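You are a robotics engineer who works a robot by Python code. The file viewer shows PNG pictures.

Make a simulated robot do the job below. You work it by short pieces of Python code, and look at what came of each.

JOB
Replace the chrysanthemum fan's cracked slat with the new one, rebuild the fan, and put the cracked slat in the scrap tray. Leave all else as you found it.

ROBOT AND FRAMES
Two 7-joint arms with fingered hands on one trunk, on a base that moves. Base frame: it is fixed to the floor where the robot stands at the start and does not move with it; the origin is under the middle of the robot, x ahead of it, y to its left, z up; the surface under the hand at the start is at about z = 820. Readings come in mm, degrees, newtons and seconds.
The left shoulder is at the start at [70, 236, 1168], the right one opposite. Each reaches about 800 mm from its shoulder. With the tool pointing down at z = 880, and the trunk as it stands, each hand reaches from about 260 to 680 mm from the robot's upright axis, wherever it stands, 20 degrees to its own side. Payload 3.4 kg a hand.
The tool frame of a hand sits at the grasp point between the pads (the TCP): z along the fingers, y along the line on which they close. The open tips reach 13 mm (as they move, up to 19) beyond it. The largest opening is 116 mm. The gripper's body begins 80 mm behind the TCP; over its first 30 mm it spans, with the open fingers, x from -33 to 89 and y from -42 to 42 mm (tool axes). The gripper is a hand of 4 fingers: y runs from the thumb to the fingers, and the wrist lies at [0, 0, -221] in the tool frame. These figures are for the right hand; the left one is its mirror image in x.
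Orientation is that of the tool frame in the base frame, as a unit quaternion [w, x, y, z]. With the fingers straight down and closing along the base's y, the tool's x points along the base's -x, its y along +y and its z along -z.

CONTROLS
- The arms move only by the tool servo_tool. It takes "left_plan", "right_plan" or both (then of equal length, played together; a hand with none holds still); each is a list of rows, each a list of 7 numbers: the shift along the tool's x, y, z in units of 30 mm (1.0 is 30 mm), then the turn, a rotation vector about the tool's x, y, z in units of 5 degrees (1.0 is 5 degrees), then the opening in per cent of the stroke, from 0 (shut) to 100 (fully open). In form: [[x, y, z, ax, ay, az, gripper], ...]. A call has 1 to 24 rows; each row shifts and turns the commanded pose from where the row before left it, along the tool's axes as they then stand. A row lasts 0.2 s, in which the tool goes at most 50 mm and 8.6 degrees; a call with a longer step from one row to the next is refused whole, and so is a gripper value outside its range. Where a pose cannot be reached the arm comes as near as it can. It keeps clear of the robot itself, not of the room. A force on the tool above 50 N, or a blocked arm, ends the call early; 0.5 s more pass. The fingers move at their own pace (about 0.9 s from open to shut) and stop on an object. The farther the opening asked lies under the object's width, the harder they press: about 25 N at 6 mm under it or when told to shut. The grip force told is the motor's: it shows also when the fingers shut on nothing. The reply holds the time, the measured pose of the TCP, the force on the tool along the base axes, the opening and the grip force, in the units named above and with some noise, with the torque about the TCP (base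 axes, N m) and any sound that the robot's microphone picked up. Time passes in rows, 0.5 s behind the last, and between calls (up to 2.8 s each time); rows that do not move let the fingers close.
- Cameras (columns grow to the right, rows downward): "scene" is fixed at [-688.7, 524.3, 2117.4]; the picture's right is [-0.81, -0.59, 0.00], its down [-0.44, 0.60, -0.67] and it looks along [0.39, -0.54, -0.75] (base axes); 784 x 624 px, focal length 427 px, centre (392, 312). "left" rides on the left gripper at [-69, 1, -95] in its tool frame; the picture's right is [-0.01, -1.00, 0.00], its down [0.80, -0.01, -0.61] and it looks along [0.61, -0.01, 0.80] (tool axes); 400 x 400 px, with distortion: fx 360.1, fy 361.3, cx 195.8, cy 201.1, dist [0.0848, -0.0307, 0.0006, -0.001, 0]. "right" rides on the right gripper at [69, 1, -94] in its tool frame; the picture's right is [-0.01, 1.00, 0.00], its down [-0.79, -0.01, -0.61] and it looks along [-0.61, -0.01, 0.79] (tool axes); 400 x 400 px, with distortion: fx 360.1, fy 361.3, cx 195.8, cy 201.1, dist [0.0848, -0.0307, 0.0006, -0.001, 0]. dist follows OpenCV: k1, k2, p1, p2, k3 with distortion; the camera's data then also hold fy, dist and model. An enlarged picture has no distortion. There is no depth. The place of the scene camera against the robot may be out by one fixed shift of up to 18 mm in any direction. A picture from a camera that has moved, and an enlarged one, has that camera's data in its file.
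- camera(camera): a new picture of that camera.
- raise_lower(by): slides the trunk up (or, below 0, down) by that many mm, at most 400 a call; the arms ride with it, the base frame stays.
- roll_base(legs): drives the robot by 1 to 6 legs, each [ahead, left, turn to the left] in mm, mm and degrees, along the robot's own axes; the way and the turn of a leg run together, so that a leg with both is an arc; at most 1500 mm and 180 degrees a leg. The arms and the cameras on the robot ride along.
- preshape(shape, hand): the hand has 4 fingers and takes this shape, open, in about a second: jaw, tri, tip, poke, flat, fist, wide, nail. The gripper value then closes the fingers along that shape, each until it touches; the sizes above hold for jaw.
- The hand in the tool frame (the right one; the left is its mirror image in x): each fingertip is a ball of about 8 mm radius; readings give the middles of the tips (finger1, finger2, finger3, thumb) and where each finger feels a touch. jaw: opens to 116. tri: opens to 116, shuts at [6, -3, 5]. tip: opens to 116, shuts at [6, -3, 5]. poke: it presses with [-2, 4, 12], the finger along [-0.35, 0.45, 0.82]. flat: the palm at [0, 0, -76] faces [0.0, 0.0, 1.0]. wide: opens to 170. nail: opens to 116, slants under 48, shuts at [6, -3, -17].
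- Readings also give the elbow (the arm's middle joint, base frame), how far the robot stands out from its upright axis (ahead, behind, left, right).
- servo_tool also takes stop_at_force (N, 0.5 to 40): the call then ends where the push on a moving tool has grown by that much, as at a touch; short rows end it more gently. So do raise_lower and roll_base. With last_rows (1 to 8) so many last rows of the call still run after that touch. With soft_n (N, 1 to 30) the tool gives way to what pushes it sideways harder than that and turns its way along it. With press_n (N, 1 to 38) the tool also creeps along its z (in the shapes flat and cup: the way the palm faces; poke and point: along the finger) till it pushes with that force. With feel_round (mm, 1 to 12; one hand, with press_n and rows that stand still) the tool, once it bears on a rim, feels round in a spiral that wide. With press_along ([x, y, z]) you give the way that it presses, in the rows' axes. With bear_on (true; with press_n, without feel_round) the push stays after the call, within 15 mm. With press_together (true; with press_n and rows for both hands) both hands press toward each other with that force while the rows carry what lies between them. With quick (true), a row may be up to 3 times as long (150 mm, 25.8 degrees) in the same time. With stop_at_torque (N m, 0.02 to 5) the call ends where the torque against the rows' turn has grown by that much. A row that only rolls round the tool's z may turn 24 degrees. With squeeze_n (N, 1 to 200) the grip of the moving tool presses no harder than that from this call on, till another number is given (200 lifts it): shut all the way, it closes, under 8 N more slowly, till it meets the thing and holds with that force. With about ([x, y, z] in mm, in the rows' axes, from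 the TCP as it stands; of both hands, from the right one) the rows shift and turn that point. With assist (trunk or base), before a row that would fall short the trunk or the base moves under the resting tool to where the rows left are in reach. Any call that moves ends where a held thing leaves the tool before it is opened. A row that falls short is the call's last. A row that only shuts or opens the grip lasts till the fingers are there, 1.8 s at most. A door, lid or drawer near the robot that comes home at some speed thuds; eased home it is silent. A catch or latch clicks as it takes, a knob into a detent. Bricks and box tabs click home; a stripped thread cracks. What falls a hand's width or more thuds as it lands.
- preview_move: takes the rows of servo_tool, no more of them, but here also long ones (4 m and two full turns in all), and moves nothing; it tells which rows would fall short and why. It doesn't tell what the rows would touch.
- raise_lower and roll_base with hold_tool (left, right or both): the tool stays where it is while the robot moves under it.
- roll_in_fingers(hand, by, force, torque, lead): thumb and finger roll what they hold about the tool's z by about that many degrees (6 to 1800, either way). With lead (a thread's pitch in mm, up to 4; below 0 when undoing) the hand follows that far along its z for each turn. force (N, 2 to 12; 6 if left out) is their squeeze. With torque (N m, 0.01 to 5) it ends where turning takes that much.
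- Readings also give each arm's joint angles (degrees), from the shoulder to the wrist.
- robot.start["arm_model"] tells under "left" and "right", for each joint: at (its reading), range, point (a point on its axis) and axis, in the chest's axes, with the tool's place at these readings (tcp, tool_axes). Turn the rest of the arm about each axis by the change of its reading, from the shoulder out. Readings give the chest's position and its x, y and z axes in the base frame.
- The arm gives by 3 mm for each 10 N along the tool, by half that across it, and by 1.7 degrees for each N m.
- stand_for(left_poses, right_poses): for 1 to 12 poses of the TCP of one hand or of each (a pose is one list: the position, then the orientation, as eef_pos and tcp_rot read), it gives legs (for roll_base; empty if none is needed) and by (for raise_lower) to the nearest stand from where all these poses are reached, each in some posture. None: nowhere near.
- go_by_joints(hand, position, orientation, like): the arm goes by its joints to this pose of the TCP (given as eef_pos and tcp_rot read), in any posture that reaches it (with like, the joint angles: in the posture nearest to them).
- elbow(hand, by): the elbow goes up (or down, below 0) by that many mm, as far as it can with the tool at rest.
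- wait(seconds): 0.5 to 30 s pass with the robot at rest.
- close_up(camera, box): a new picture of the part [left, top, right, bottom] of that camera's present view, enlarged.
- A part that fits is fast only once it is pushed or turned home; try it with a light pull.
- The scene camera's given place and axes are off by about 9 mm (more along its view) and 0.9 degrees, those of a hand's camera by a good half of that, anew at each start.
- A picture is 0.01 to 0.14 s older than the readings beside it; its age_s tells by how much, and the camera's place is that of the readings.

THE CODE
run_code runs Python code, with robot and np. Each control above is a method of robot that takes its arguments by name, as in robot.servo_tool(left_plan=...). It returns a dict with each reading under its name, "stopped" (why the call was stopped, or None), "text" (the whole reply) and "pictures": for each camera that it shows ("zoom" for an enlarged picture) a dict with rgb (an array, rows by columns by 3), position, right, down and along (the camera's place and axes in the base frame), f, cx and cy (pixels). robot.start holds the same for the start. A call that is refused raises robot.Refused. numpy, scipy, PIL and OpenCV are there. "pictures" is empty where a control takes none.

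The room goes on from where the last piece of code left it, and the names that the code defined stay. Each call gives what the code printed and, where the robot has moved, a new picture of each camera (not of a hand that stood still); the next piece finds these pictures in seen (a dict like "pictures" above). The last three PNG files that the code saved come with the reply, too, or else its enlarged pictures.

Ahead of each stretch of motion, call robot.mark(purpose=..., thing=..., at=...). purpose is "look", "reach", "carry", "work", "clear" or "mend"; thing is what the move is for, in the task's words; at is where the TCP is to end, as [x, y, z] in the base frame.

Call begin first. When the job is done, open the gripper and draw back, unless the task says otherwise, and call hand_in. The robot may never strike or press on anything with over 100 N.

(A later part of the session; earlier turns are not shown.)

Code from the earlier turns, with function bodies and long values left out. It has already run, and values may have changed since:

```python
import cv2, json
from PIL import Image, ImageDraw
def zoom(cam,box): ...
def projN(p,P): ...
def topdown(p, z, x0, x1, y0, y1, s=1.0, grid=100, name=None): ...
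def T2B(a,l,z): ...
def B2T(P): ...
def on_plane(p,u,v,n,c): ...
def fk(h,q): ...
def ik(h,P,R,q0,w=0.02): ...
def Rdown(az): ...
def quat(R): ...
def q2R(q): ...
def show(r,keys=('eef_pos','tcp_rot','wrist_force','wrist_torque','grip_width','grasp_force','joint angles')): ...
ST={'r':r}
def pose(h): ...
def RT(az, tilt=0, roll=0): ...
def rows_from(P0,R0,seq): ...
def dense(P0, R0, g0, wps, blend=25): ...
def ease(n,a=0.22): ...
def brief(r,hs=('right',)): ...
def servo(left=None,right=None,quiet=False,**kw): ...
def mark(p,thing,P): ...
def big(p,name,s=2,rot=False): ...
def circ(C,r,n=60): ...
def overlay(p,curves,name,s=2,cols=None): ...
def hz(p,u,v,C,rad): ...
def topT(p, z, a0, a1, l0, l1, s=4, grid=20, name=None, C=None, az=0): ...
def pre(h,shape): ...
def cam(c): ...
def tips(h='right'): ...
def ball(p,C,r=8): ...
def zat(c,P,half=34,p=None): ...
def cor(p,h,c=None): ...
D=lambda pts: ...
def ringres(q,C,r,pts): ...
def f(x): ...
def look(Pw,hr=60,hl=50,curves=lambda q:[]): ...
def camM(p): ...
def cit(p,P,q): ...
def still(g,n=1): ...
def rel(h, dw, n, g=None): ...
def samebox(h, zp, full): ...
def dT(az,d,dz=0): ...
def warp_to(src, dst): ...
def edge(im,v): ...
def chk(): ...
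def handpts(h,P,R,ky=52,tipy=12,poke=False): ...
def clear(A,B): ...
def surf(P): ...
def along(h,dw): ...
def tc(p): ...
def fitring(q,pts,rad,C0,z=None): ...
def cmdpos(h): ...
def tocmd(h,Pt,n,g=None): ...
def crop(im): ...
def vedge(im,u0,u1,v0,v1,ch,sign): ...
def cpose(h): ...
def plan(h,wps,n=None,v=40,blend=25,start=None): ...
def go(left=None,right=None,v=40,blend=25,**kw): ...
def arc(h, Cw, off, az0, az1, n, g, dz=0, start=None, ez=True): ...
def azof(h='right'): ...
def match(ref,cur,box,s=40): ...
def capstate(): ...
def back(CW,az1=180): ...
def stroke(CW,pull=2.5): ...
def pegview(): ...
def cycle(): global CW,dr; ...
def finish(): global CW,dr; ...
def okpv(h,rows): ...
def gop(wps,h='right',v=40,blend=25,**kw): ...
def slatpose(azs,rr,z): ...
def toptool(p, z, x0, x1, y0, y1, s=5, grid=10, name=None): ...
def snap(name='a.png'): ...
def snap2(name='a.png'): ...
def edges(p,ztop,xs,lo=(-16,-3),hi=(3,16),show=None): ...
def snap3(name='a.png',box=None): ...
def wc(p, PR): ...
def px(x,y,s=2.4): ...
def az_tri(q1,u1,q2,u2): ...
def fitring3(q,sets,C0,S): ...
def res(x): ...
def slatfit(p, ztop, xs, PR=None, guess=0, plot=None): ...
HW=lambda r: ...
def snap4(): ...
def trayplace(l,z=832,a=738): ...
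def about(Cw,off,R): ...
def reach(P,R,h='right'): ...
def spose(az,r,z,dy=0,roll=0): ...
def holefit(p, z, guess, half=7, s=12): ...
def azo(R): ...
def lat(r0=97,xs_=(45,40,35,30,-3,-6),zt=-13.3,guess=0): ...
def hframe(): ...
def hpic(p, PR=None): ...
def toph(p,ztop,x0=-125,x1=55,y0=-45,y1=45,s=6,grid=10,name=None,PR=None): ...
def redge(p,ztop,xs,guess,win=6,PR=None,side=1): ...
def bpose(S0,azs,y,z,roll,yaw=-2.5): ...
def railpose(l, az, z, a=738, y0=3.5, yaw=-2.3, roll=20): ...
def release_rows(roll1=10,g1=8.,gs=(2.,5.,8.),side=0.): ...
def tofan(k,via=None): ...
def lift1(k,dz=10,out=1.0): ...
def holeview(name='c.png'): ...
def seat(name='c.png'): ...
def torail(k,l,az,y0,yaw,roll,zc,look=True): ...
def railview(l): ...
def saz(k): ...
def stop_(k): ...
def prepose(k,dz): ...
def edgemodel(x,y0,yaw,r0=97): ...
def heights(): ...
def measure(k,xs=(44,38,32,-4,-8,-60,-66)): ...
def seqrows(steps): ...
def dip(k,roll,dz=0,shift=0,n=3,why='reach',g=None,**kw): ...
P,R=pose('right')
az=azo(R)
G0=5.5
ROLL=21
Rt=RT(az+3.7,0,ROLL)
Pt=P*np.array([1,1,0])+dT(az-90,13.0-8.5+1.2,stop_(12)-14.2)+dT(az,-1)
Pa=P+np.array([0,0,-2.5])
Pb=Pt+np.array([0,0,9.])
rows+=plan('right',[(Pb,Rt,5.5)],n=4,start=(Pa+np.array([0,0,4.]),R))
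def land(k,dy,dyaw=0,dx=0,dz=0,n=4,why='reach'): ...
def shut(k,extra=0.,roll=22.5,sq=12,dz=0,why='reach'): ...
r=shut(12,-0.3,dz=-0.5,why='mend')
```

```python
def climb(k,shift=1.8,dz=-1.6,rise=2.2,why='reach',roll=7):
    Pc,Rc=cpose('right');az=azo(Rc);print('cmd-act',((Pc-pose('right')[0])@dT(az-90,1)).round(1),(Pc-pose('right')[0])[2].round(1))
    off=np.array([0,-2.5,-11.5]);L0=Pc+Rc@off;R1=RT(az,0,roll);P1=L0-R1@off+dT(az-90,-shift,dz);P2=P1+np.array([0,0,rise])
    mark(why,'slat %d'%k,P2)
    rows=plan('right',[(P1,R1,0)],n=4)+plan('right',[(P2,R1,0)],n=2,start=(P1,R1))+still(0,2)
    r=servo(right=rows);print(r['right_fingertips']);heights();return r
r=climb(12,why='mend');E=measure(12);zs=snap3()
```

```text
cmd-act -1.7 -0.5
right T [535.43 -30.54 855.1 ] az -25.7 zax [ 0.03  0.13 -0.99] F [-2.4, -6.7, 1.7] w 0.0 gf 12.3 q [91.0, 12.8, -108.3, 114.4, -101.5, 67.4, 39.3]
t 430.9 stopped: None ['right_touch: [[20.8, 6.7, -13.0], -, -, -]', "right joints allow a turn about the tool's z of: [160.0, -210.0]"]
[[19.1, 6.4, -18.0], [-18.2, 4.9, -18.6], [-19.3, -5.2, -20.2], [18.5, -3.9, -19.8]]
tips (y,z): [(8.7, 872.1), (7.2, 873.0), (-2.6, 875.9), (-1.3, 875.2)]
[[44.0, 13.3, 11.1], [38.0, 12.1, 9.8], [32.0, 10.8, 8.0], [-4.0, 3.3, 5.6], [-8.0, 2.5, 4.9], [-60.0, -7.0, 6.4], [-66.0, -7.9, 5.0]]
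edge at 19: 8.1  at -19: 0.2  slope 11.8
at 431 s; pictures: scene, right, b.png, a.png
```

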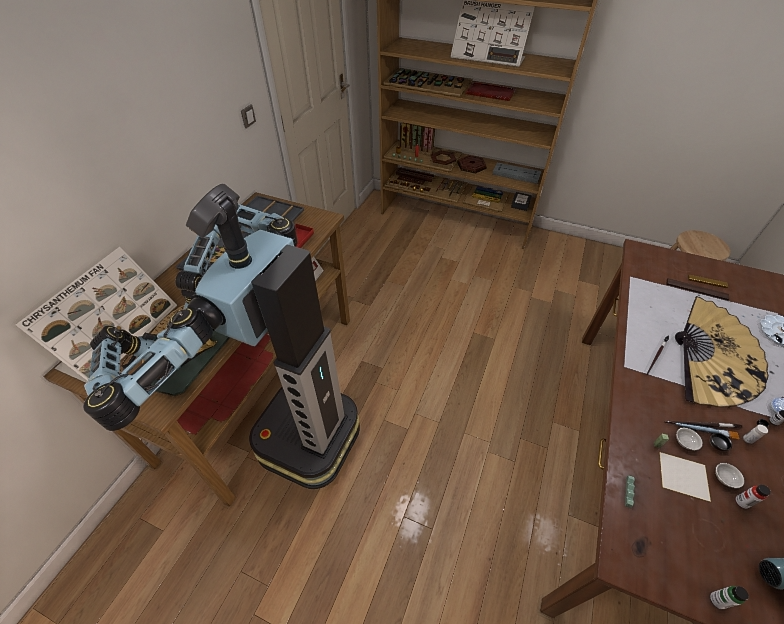

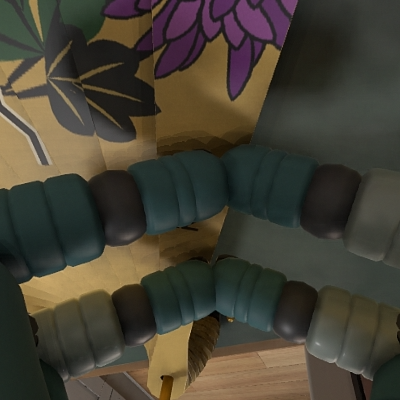

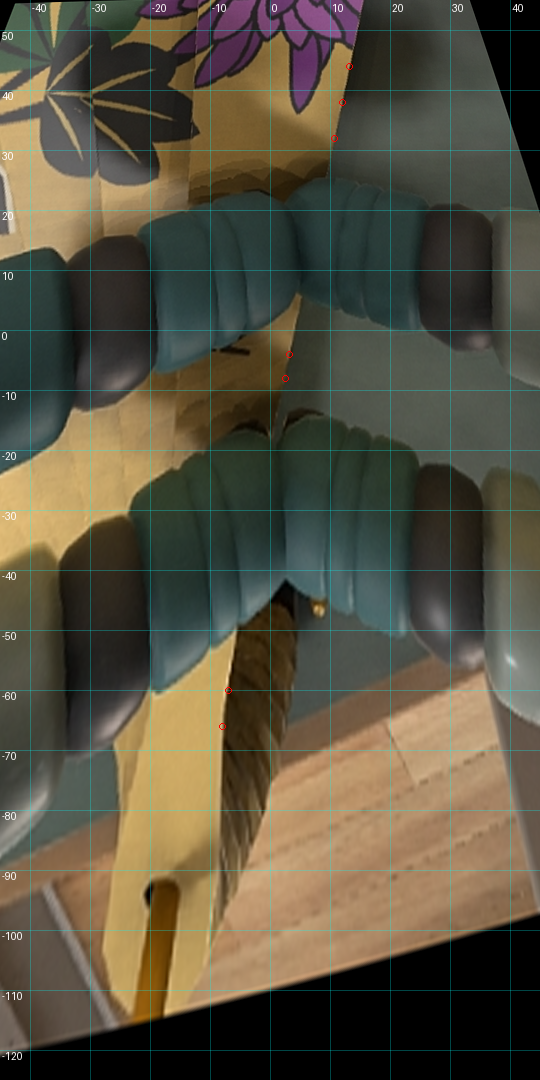

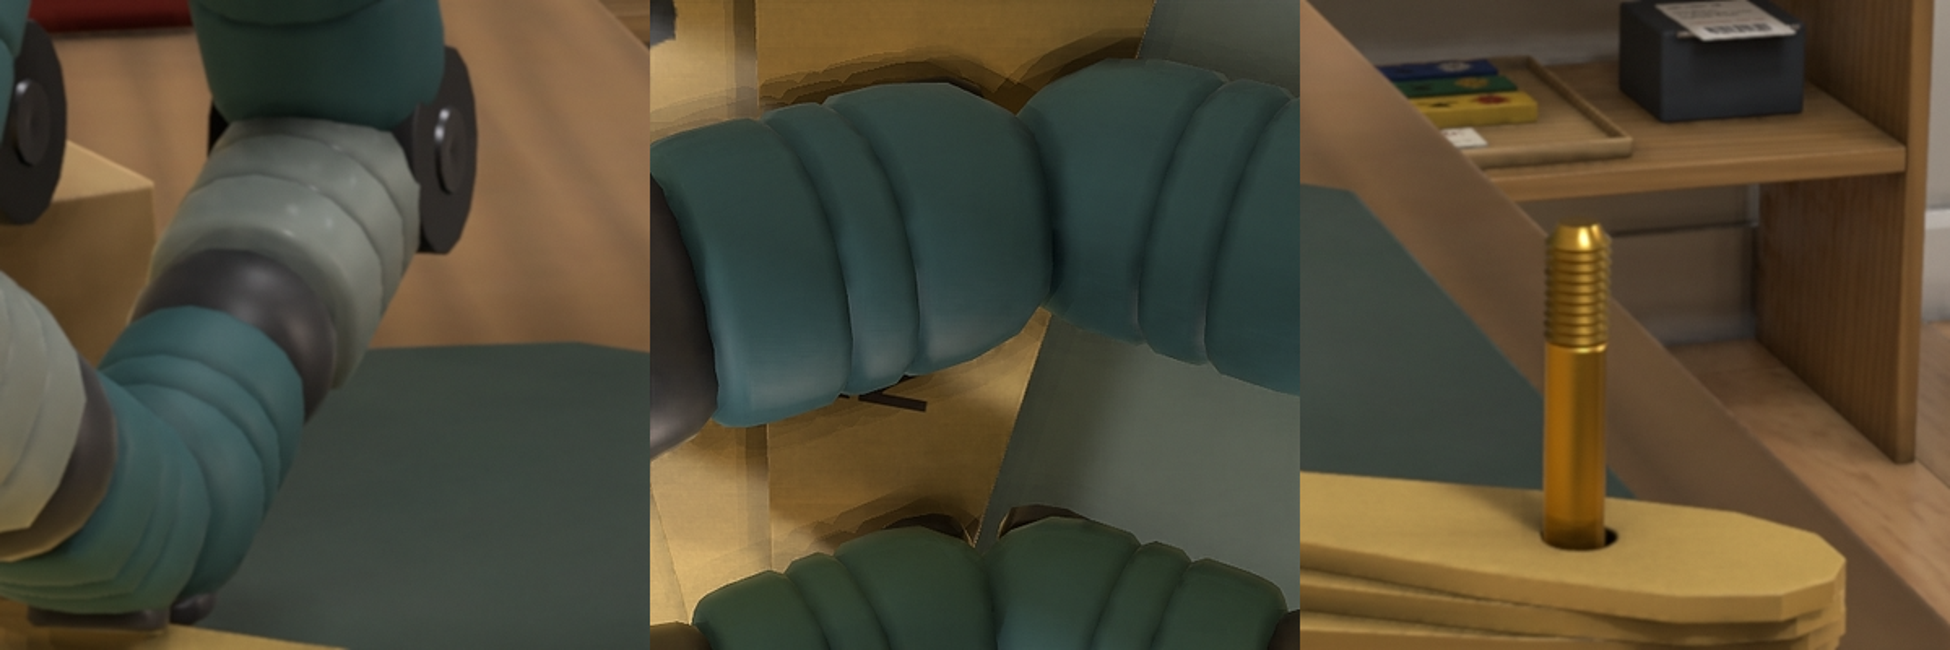

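```python
r=climb(12,shift=0.3,dz=-1.2,rise=1.5,why='mend',roll=-2);E=measure(12);zs=snap3()
```

```text
cmd-act -2.4 0.7
right T [535.1  -30.67 855.4 ] az -25.6 zax [-0.01 -0.04 -1.  ] F [0.3, -6.6, 1.0] w 0.0 gf 12.3 q [91.0, 6.3, -107.2, 105.9, -92.6, 75.0, 34.9]
t 432.6 stopped: None ['right_touch: [[21.4, 7.1, -10.3], -, -, -]', "right joints allow a turn about the tool's z of: [140.0, -200.0]"]
[[19.1, 7.6, -16.6], [-18.2, 4.9, -18.6], [-19.3, -5.2, -20.2], [18.5, -3.9, -19.8]]
tips (y,z): [(7.0, 872.2), (4.2, 874.2), (-6.0, 875.4), (-4.7, 875.0)]
[[44.0, 12.2, 9.1], [38.0, 10.9, 7.4], [32.0, 9.6, 6.9], [-4.0, 2.1, 5.9], [-8.0, 1.2, 5.0], [-60.0, -8.0, 5.8], [-66.0, -8.9, 5.3]]
edge at 19: 6.9  at -19: -1.1  slope 11.9
at 433 s; pictures: scene, right, b.png, a.png
```

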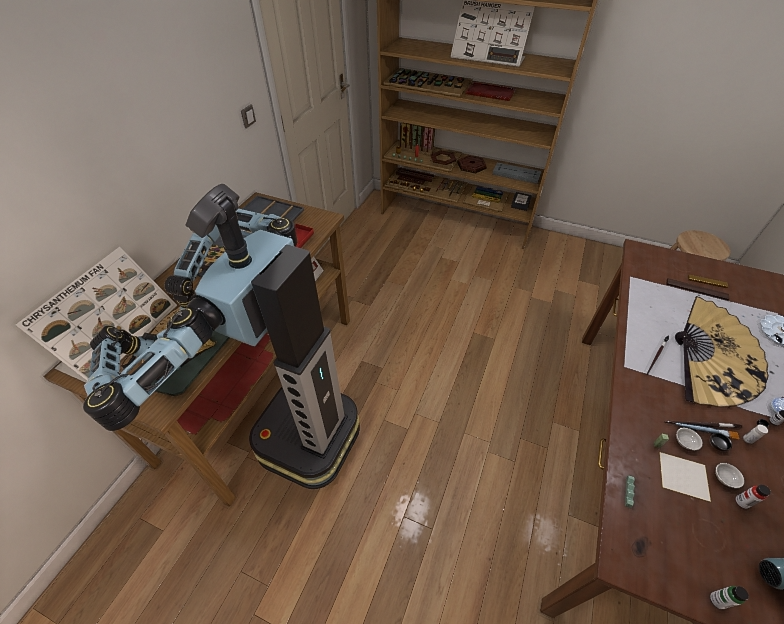

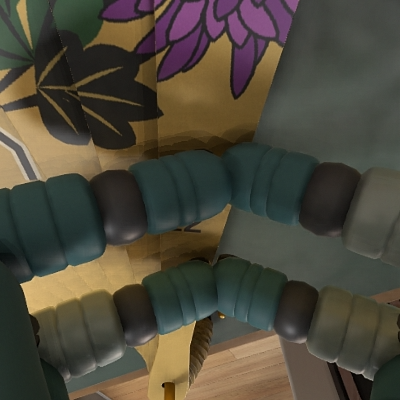

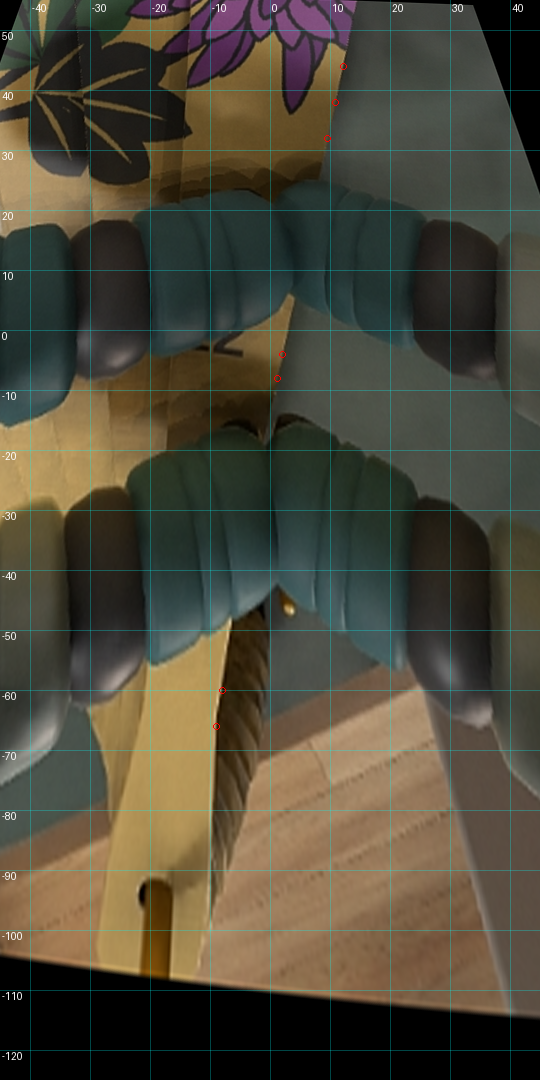

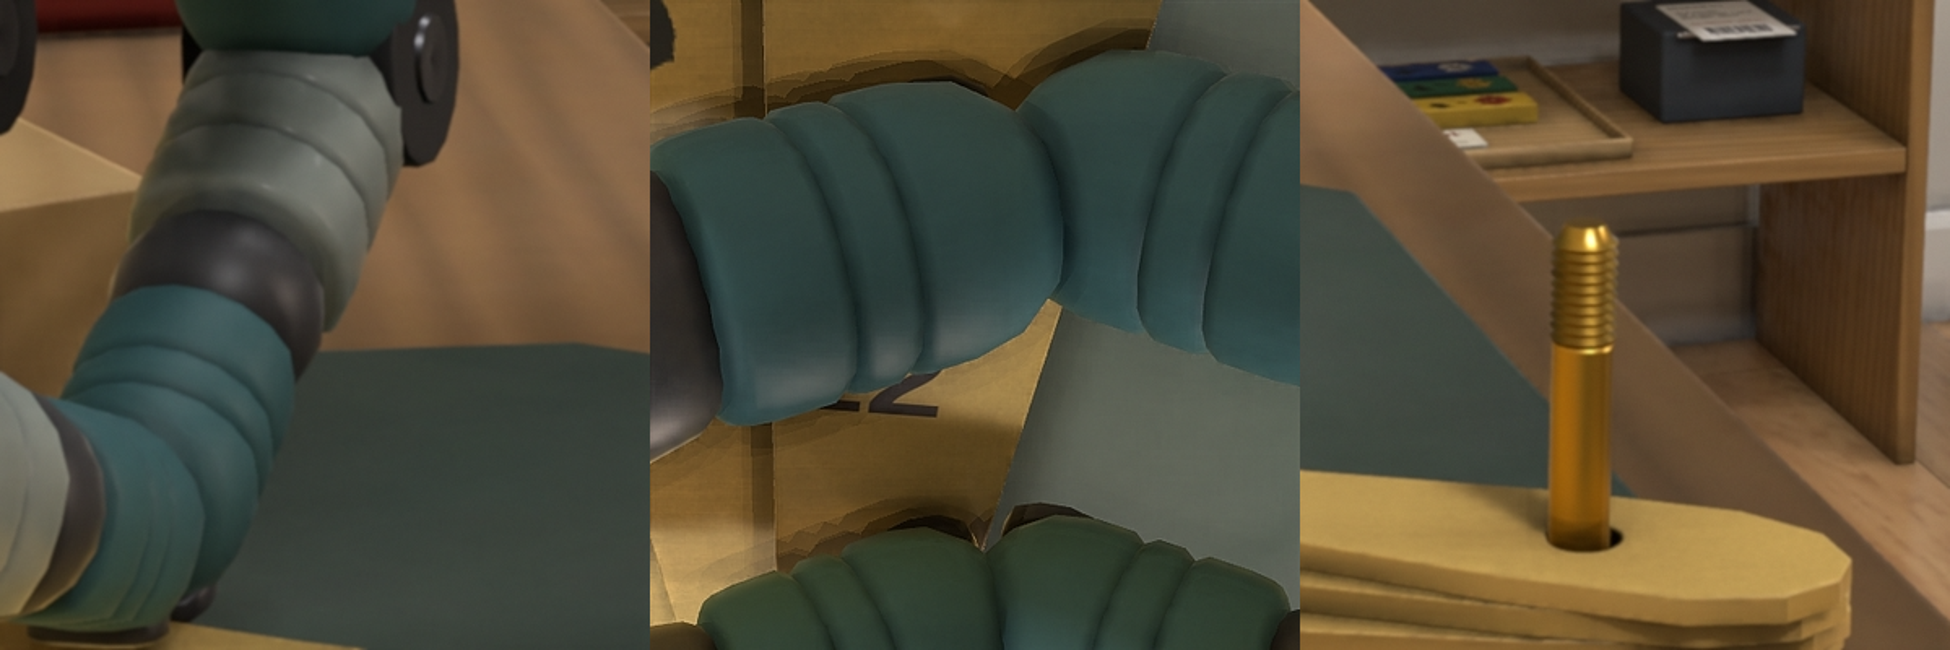

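```python
def lifttest(k,roll=14,dz=6.5,right=0.5,out=0.6):
    P,R=pose('right');az=azo(R);f1=np.array(ST['r']['right_fingertips'][0])
    off=np.array([19,f1[1],-12.]);L0=P+R@off;R1=RT(az,0,roll);P1=L0-R1@off+dT(az-90,right,dz)+dT(az,out)
    mark('carry','slat %d'%k,P1)
    r=servo(right=plan('right',[(P1,R1,0)],n=5),stop_at_force=12);print(r['right_fingertips']);heights();return r
def holeview(name='c.png'):
    z1=zoom('right',[140,345,200,395]);z2=zoom('left',[175,170,220,215])
    Image.fromarray(np.hstack([cv2.resize(z1['rgb'],(780,650)),cv2.resize(z2['rgb'][::-1,::-1],(650,650))])).save(name)
r=lifttest(12,right=1.5)
zs=snap3('a.png');toph(cam('right'),873,name='b.png');holeview()
```

```text
right T [535.4 -29.3 865.3] az -25.5 zax [ 0.06  0.23 -0.97] F [0.5, -0.4, 0.0] w 0.0 gf 11.9 q [91.5, 17.1, -108.4, 120.5, -108.4, 63.7, 43.0]
t 434.1 stopped: None ["right joints allow a turn about the tool's z of: [170.0, -220.0]"]
[[18.8, 6.2, -17.7], [-18.2, 4.9, -18.6], [-18.2, -4.6, -18.8], [19.4, -5.2, -19.2]]
tips (y,z): [(10.2, 881.2), (9.2, 882.0), (0.0, 884.5), (-0.5, 885.4)]
at 434 s; pictures: scene, right, a.png, b.png, c.png
```

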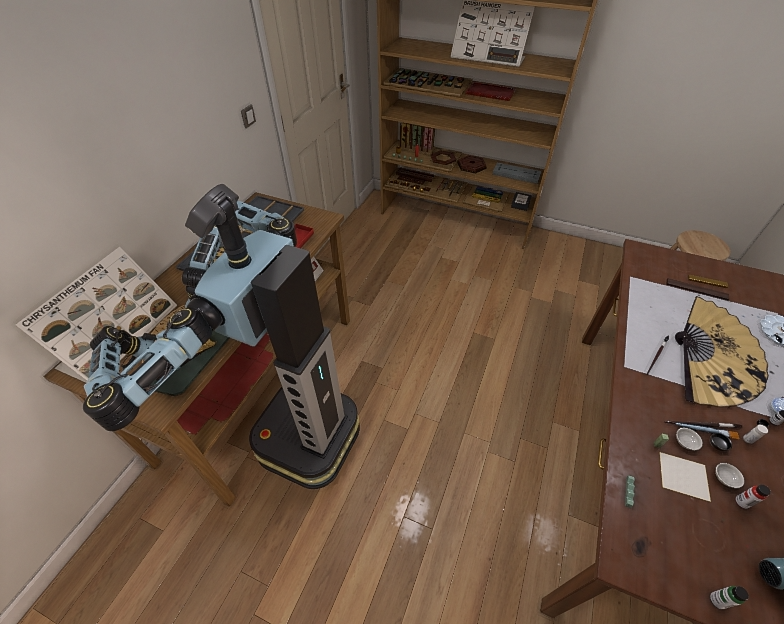

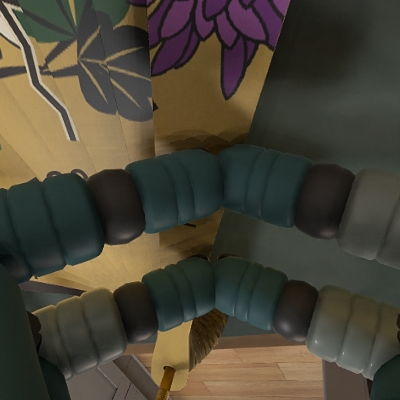

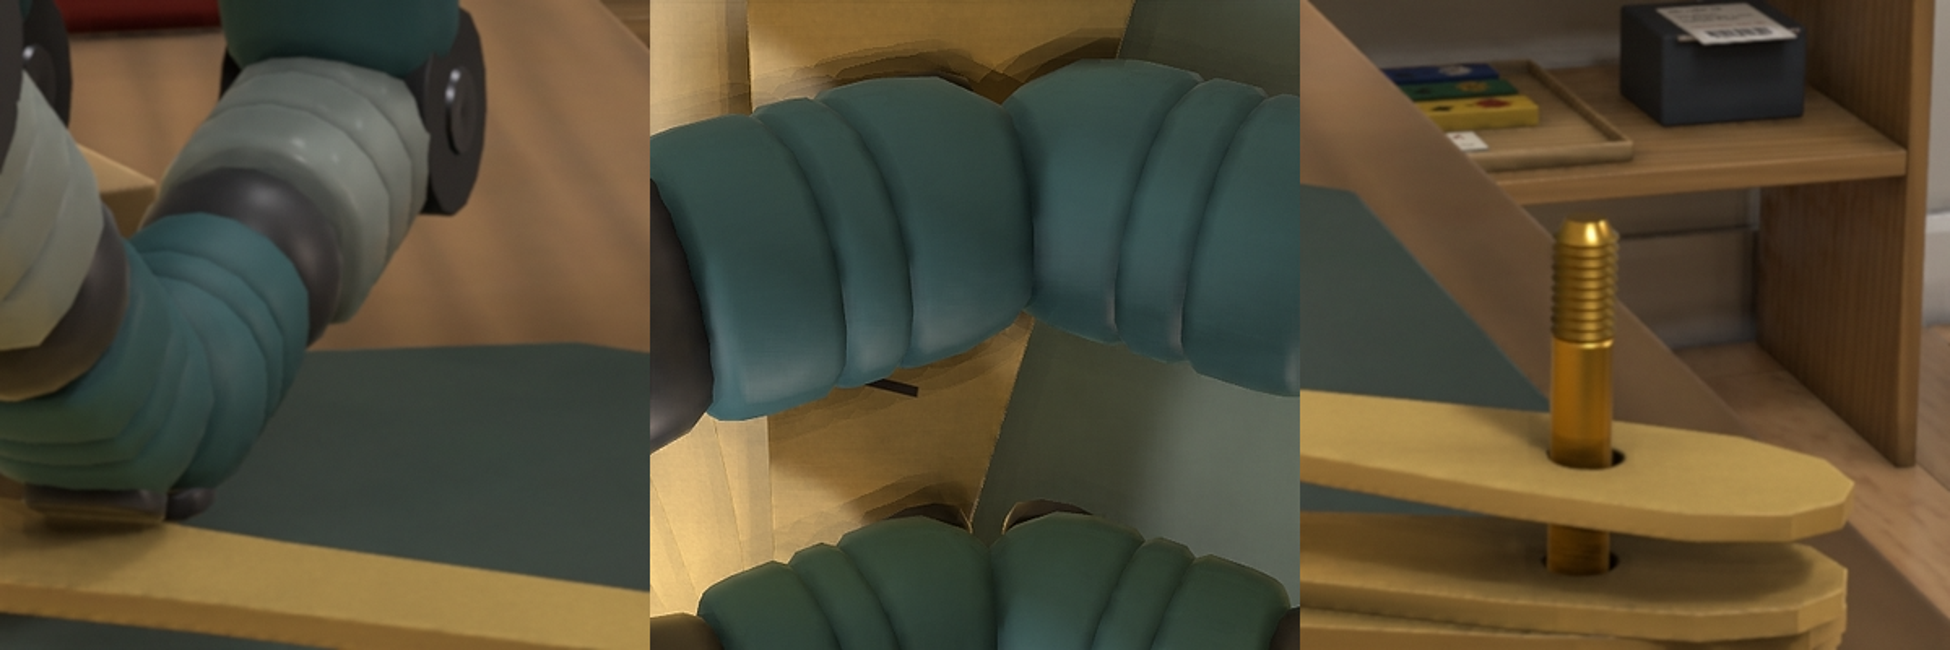

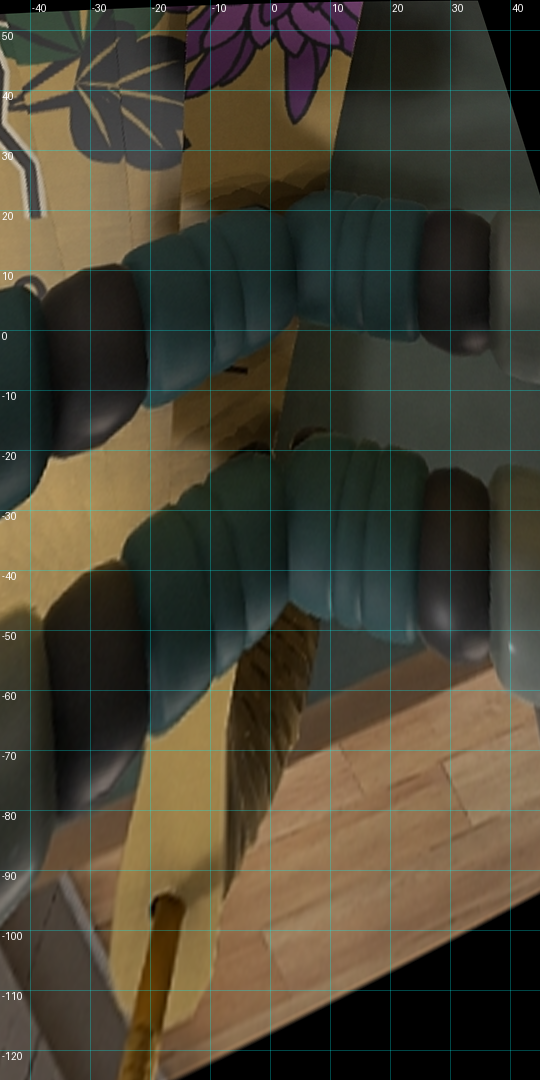

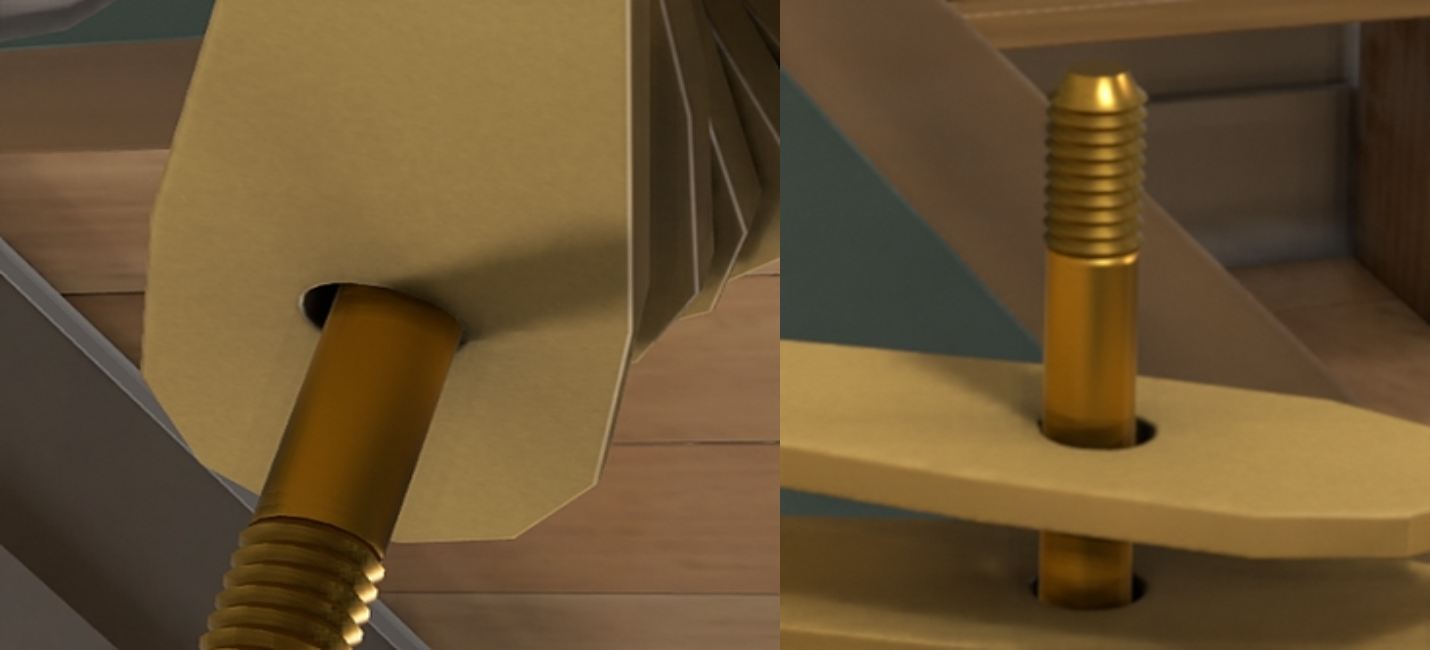

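```python
g0=zoom('right',[200,100,290,190])['rgb']
Pc,R=cpose('right');az=azo(R);tg=Pc+dT(az-90,0.7,11)+dT(az,0.3);mark('carry','slat 12',tg)
r=servo(right=tocmd('right',tg,3)+still(0,3),stop_at_force=8);print(r['right_fingertips'])
g1=zoom('right',[200,100,290,190])['rgb']
zs=snap3('a.png');Image.fromarray(np.hstack([g0,g1])).resize((1400,700),Image.BICUBIC).save('b.png');holeview()
```

```text
right T [535.39 -29.81 874.8 ] az -25.5 zax [ 0.06  0.23 -0.97] F [-0.8, 0.1, 0.3] w 0.0 gf 11.9 q [93.9, 17.4, -107.8, 121.3, -105.8, 63.8, 42.8]
t 435.5 stopped: None ["right joints allow a turn about the tool's z of: [170.0, -220.0]"]
[[18.8, 6.2, -17.7], [-18.2, 4.9, -18.6], [-18.2, -4.6, -18.8], [19.4, -5.2, -19.2]]
at 436 s; pictures: scene, right, a.png, b.png, c.png
```

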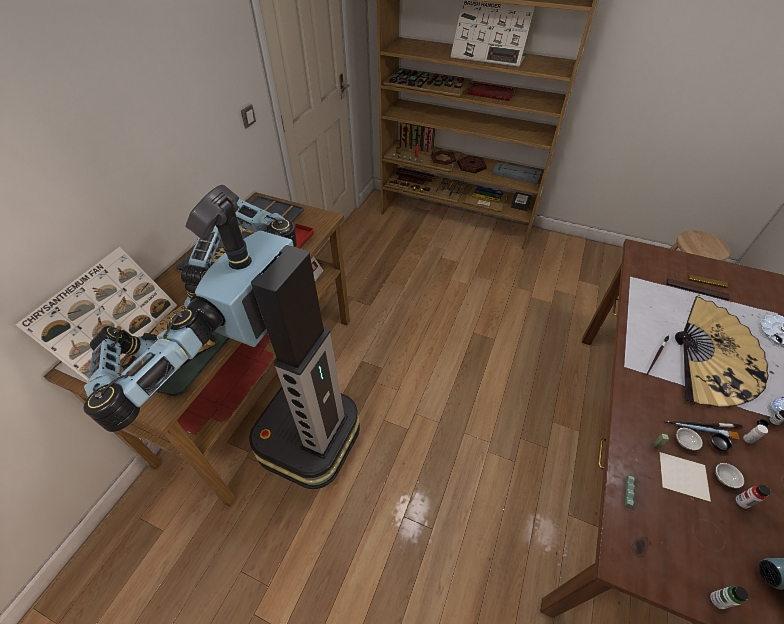

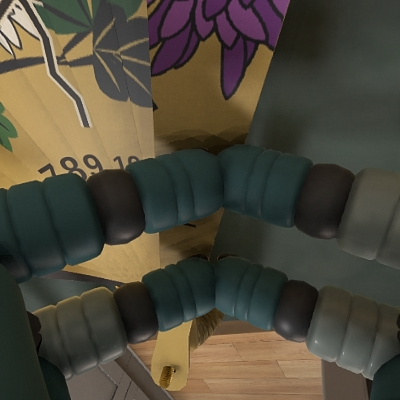

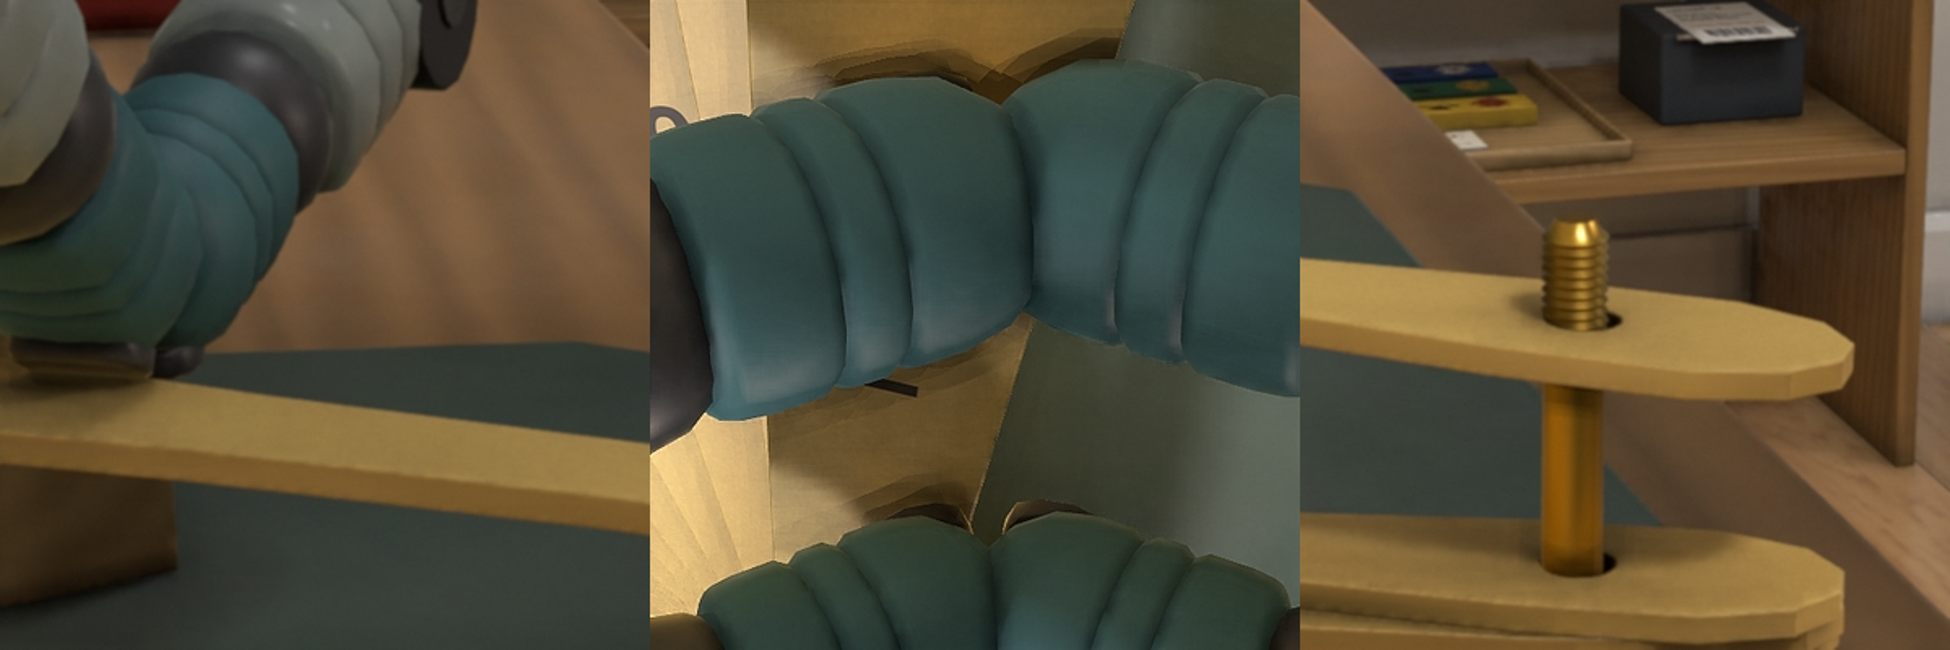

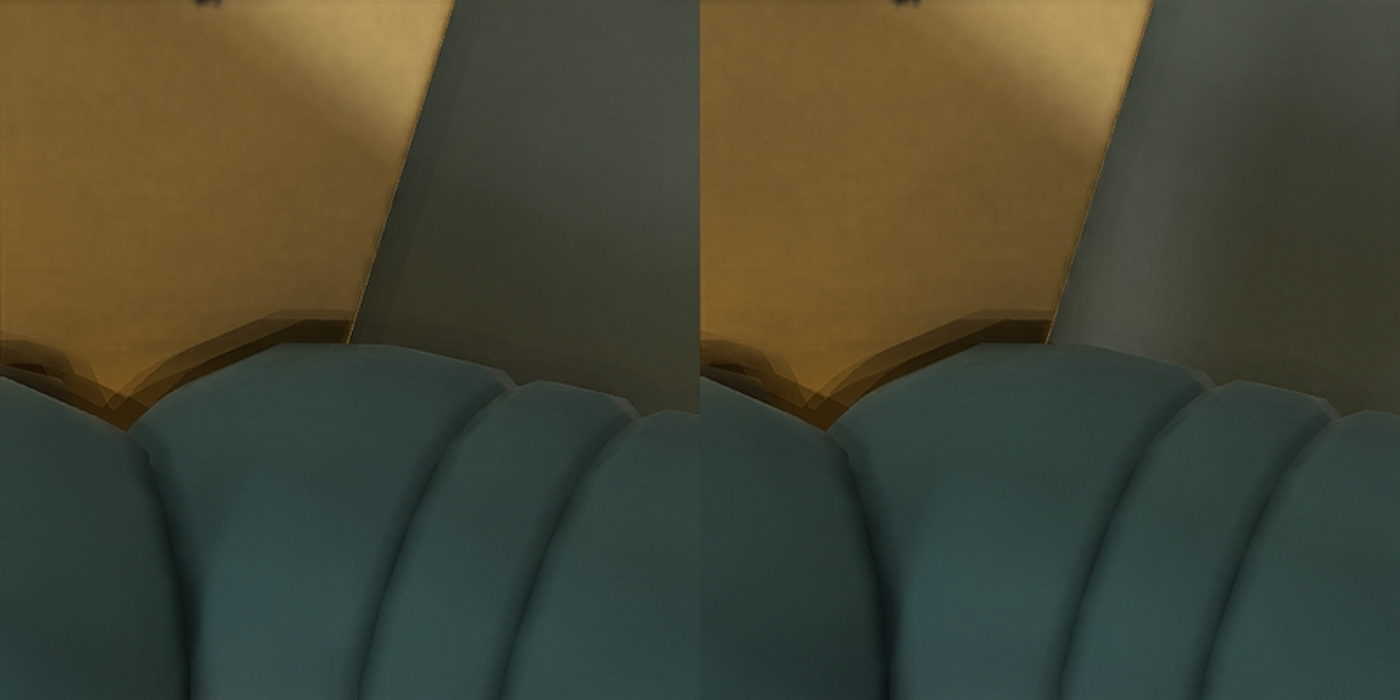

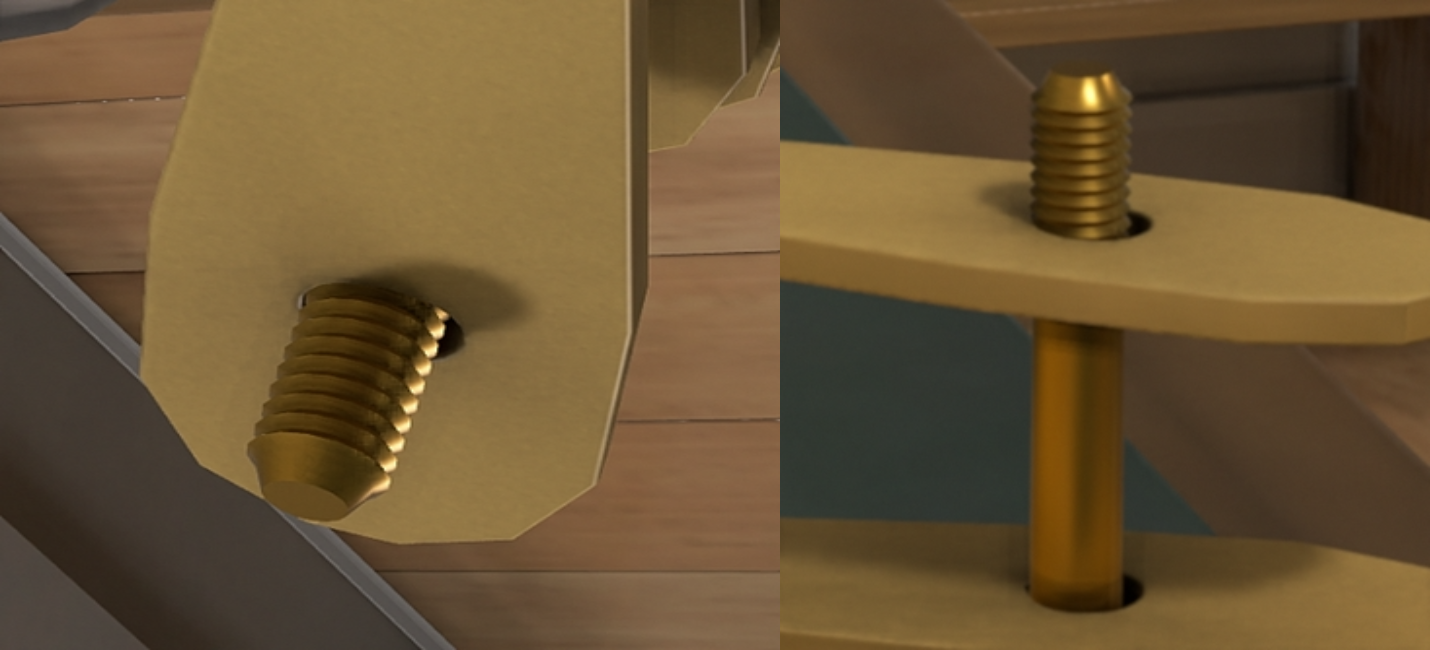

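```python
def offpin(k,dz,side=(0,0)):
    Pc,R=cpose('right');tg=Pc+dT(side[0],side[1],dz);mark('carry','slat %s'%k,tg)
    return servo(right=tocmd('right',tg,4),stop_at_force=8)
r=offpin(12,16,(15,0.6));zs=snap3('c.png')
ok=r['stopped'] is None
pr=cam('right');toph(pr,B2T(pose('right')[0])[2]+11,name='b.png')
```

```text
right T [537.14 -28.87 892.6 ] az -25.5 zax [ 0.06  0.23 -0.97] F [0.2, 0.1, -0.8] w 0.0 gf 11.6 q [95.4, 18.0, -105.7, 122.1, -103.2, 65.2, 42.1]
t 436.8 stopped: None ["right joints allow a turn about the tool's z of: [160.0, -210.0]"]
at 437 s; pictures: scene, right, c.png, b.png
```

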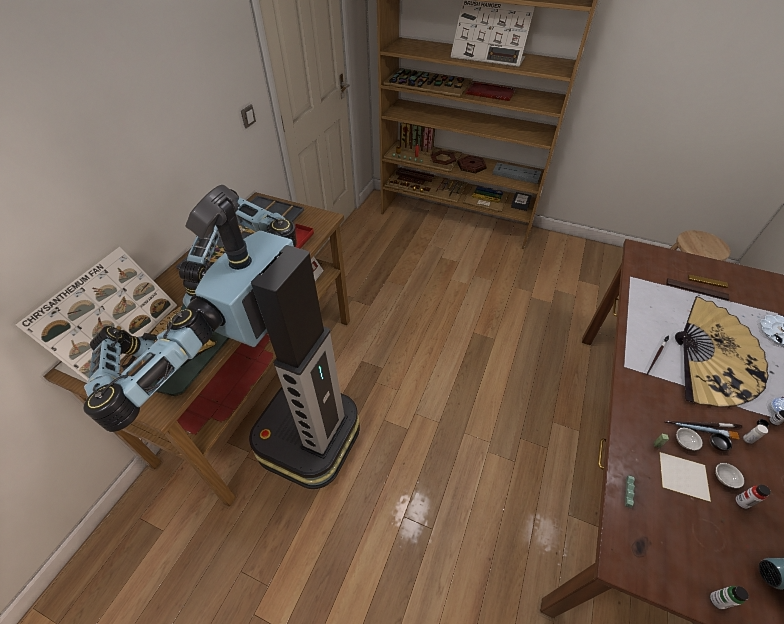

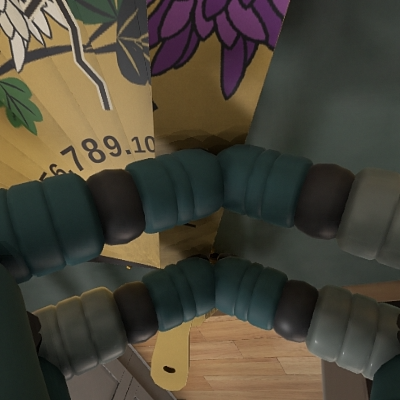

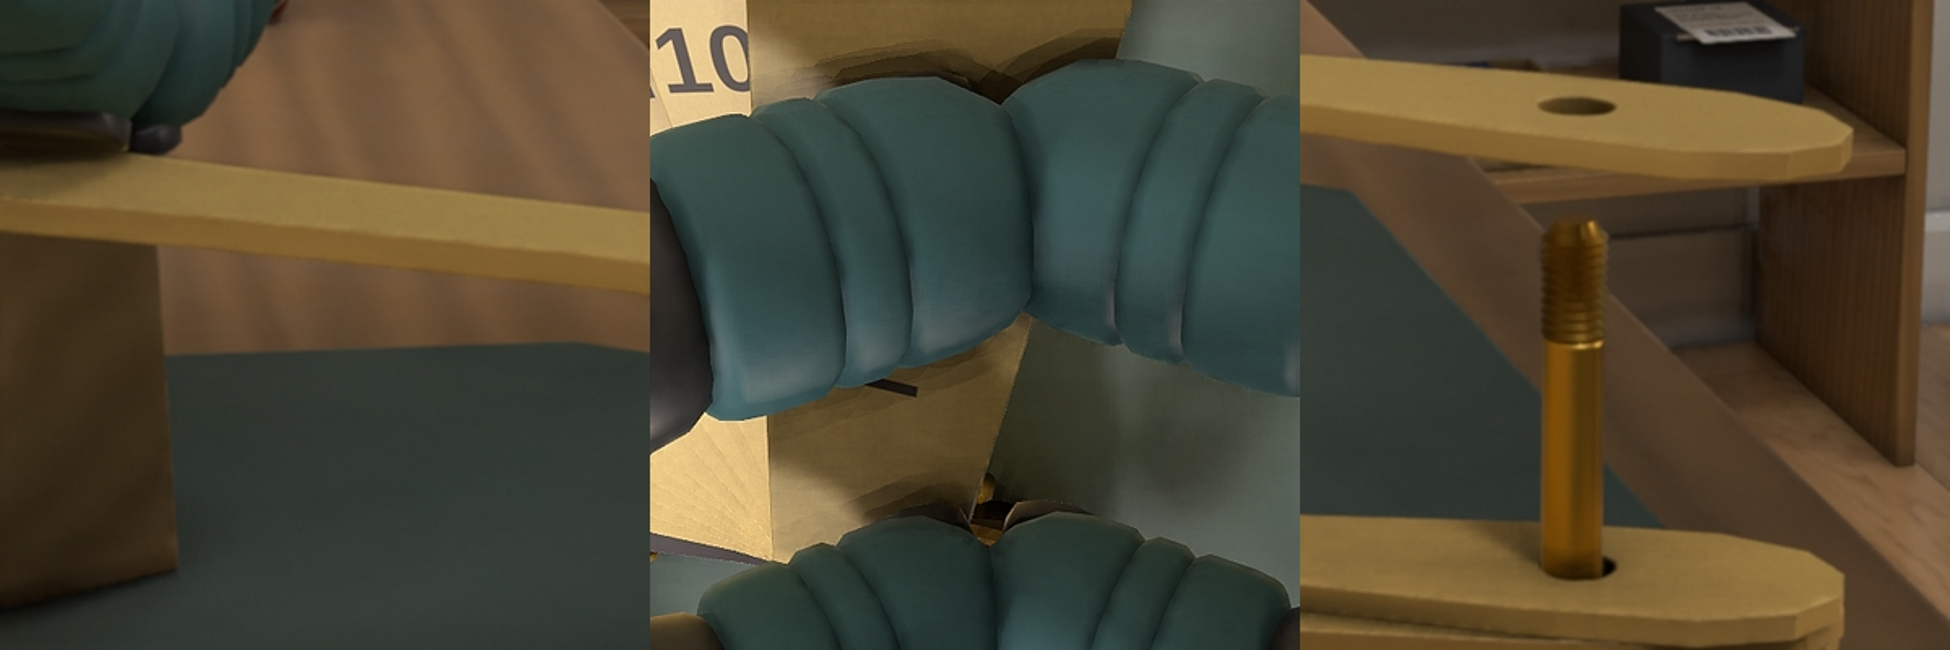

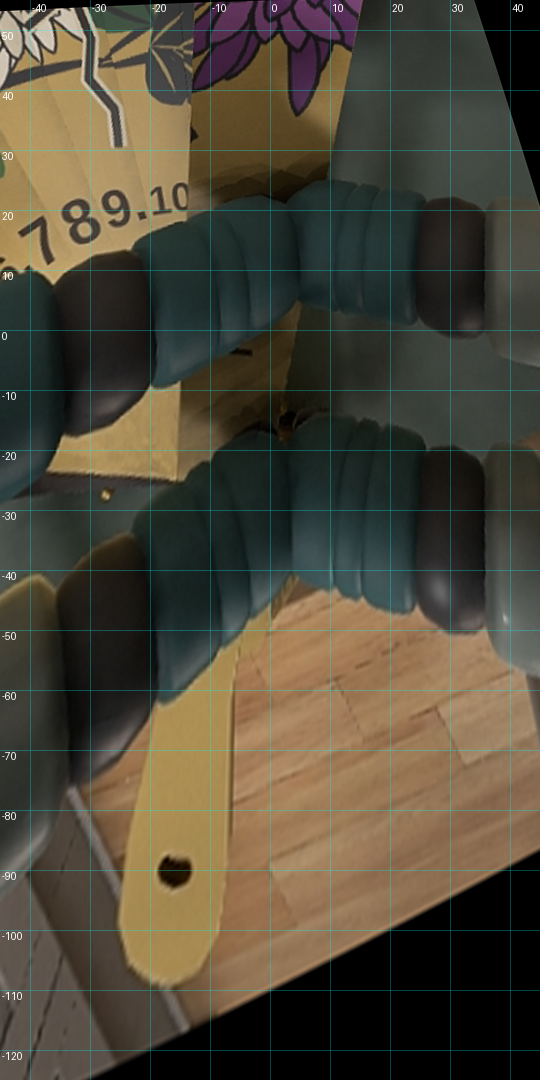

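```python
r=torail(12,-498,3.5,-5.3,7.2,15,822.6)
```

```text
right T [ 736.64 -507.    832.6 ] az 10.8 zax [-0.1   0.23 -0.97] F [0.0, 0.2, 0.2] w 0.0 gf 12.1 q [83.4, 54.5, -105.5, 52.9, -65.2, 75.3, -108.3]
t 441.1 stopped: None ["right joints allow a turn about the tool's z of: [290.0, -60.0]"]
right T [ 738.47 -502.49  823.8 ] az 10.7 zax [-0.11  0.24 -0.96] F [0.2, -1.6, 5.1] w 0.0 gf 12.2 q [81.8, 52.9, -105.0, 50.3, -64.3, 75.1, -109.4]
t 442.4 stopped: None ["right joints allow a turn about the tool's z of: [290.0, -60.0]"]
[[18.8, 6.2, -17.7], [-19.3, 4.6, -18.1], [-18.2, -4.6, -18.8], [19.4, -5.2, -19.2]]
at 442 s; pictures: scene, right, a.png, b.png
```

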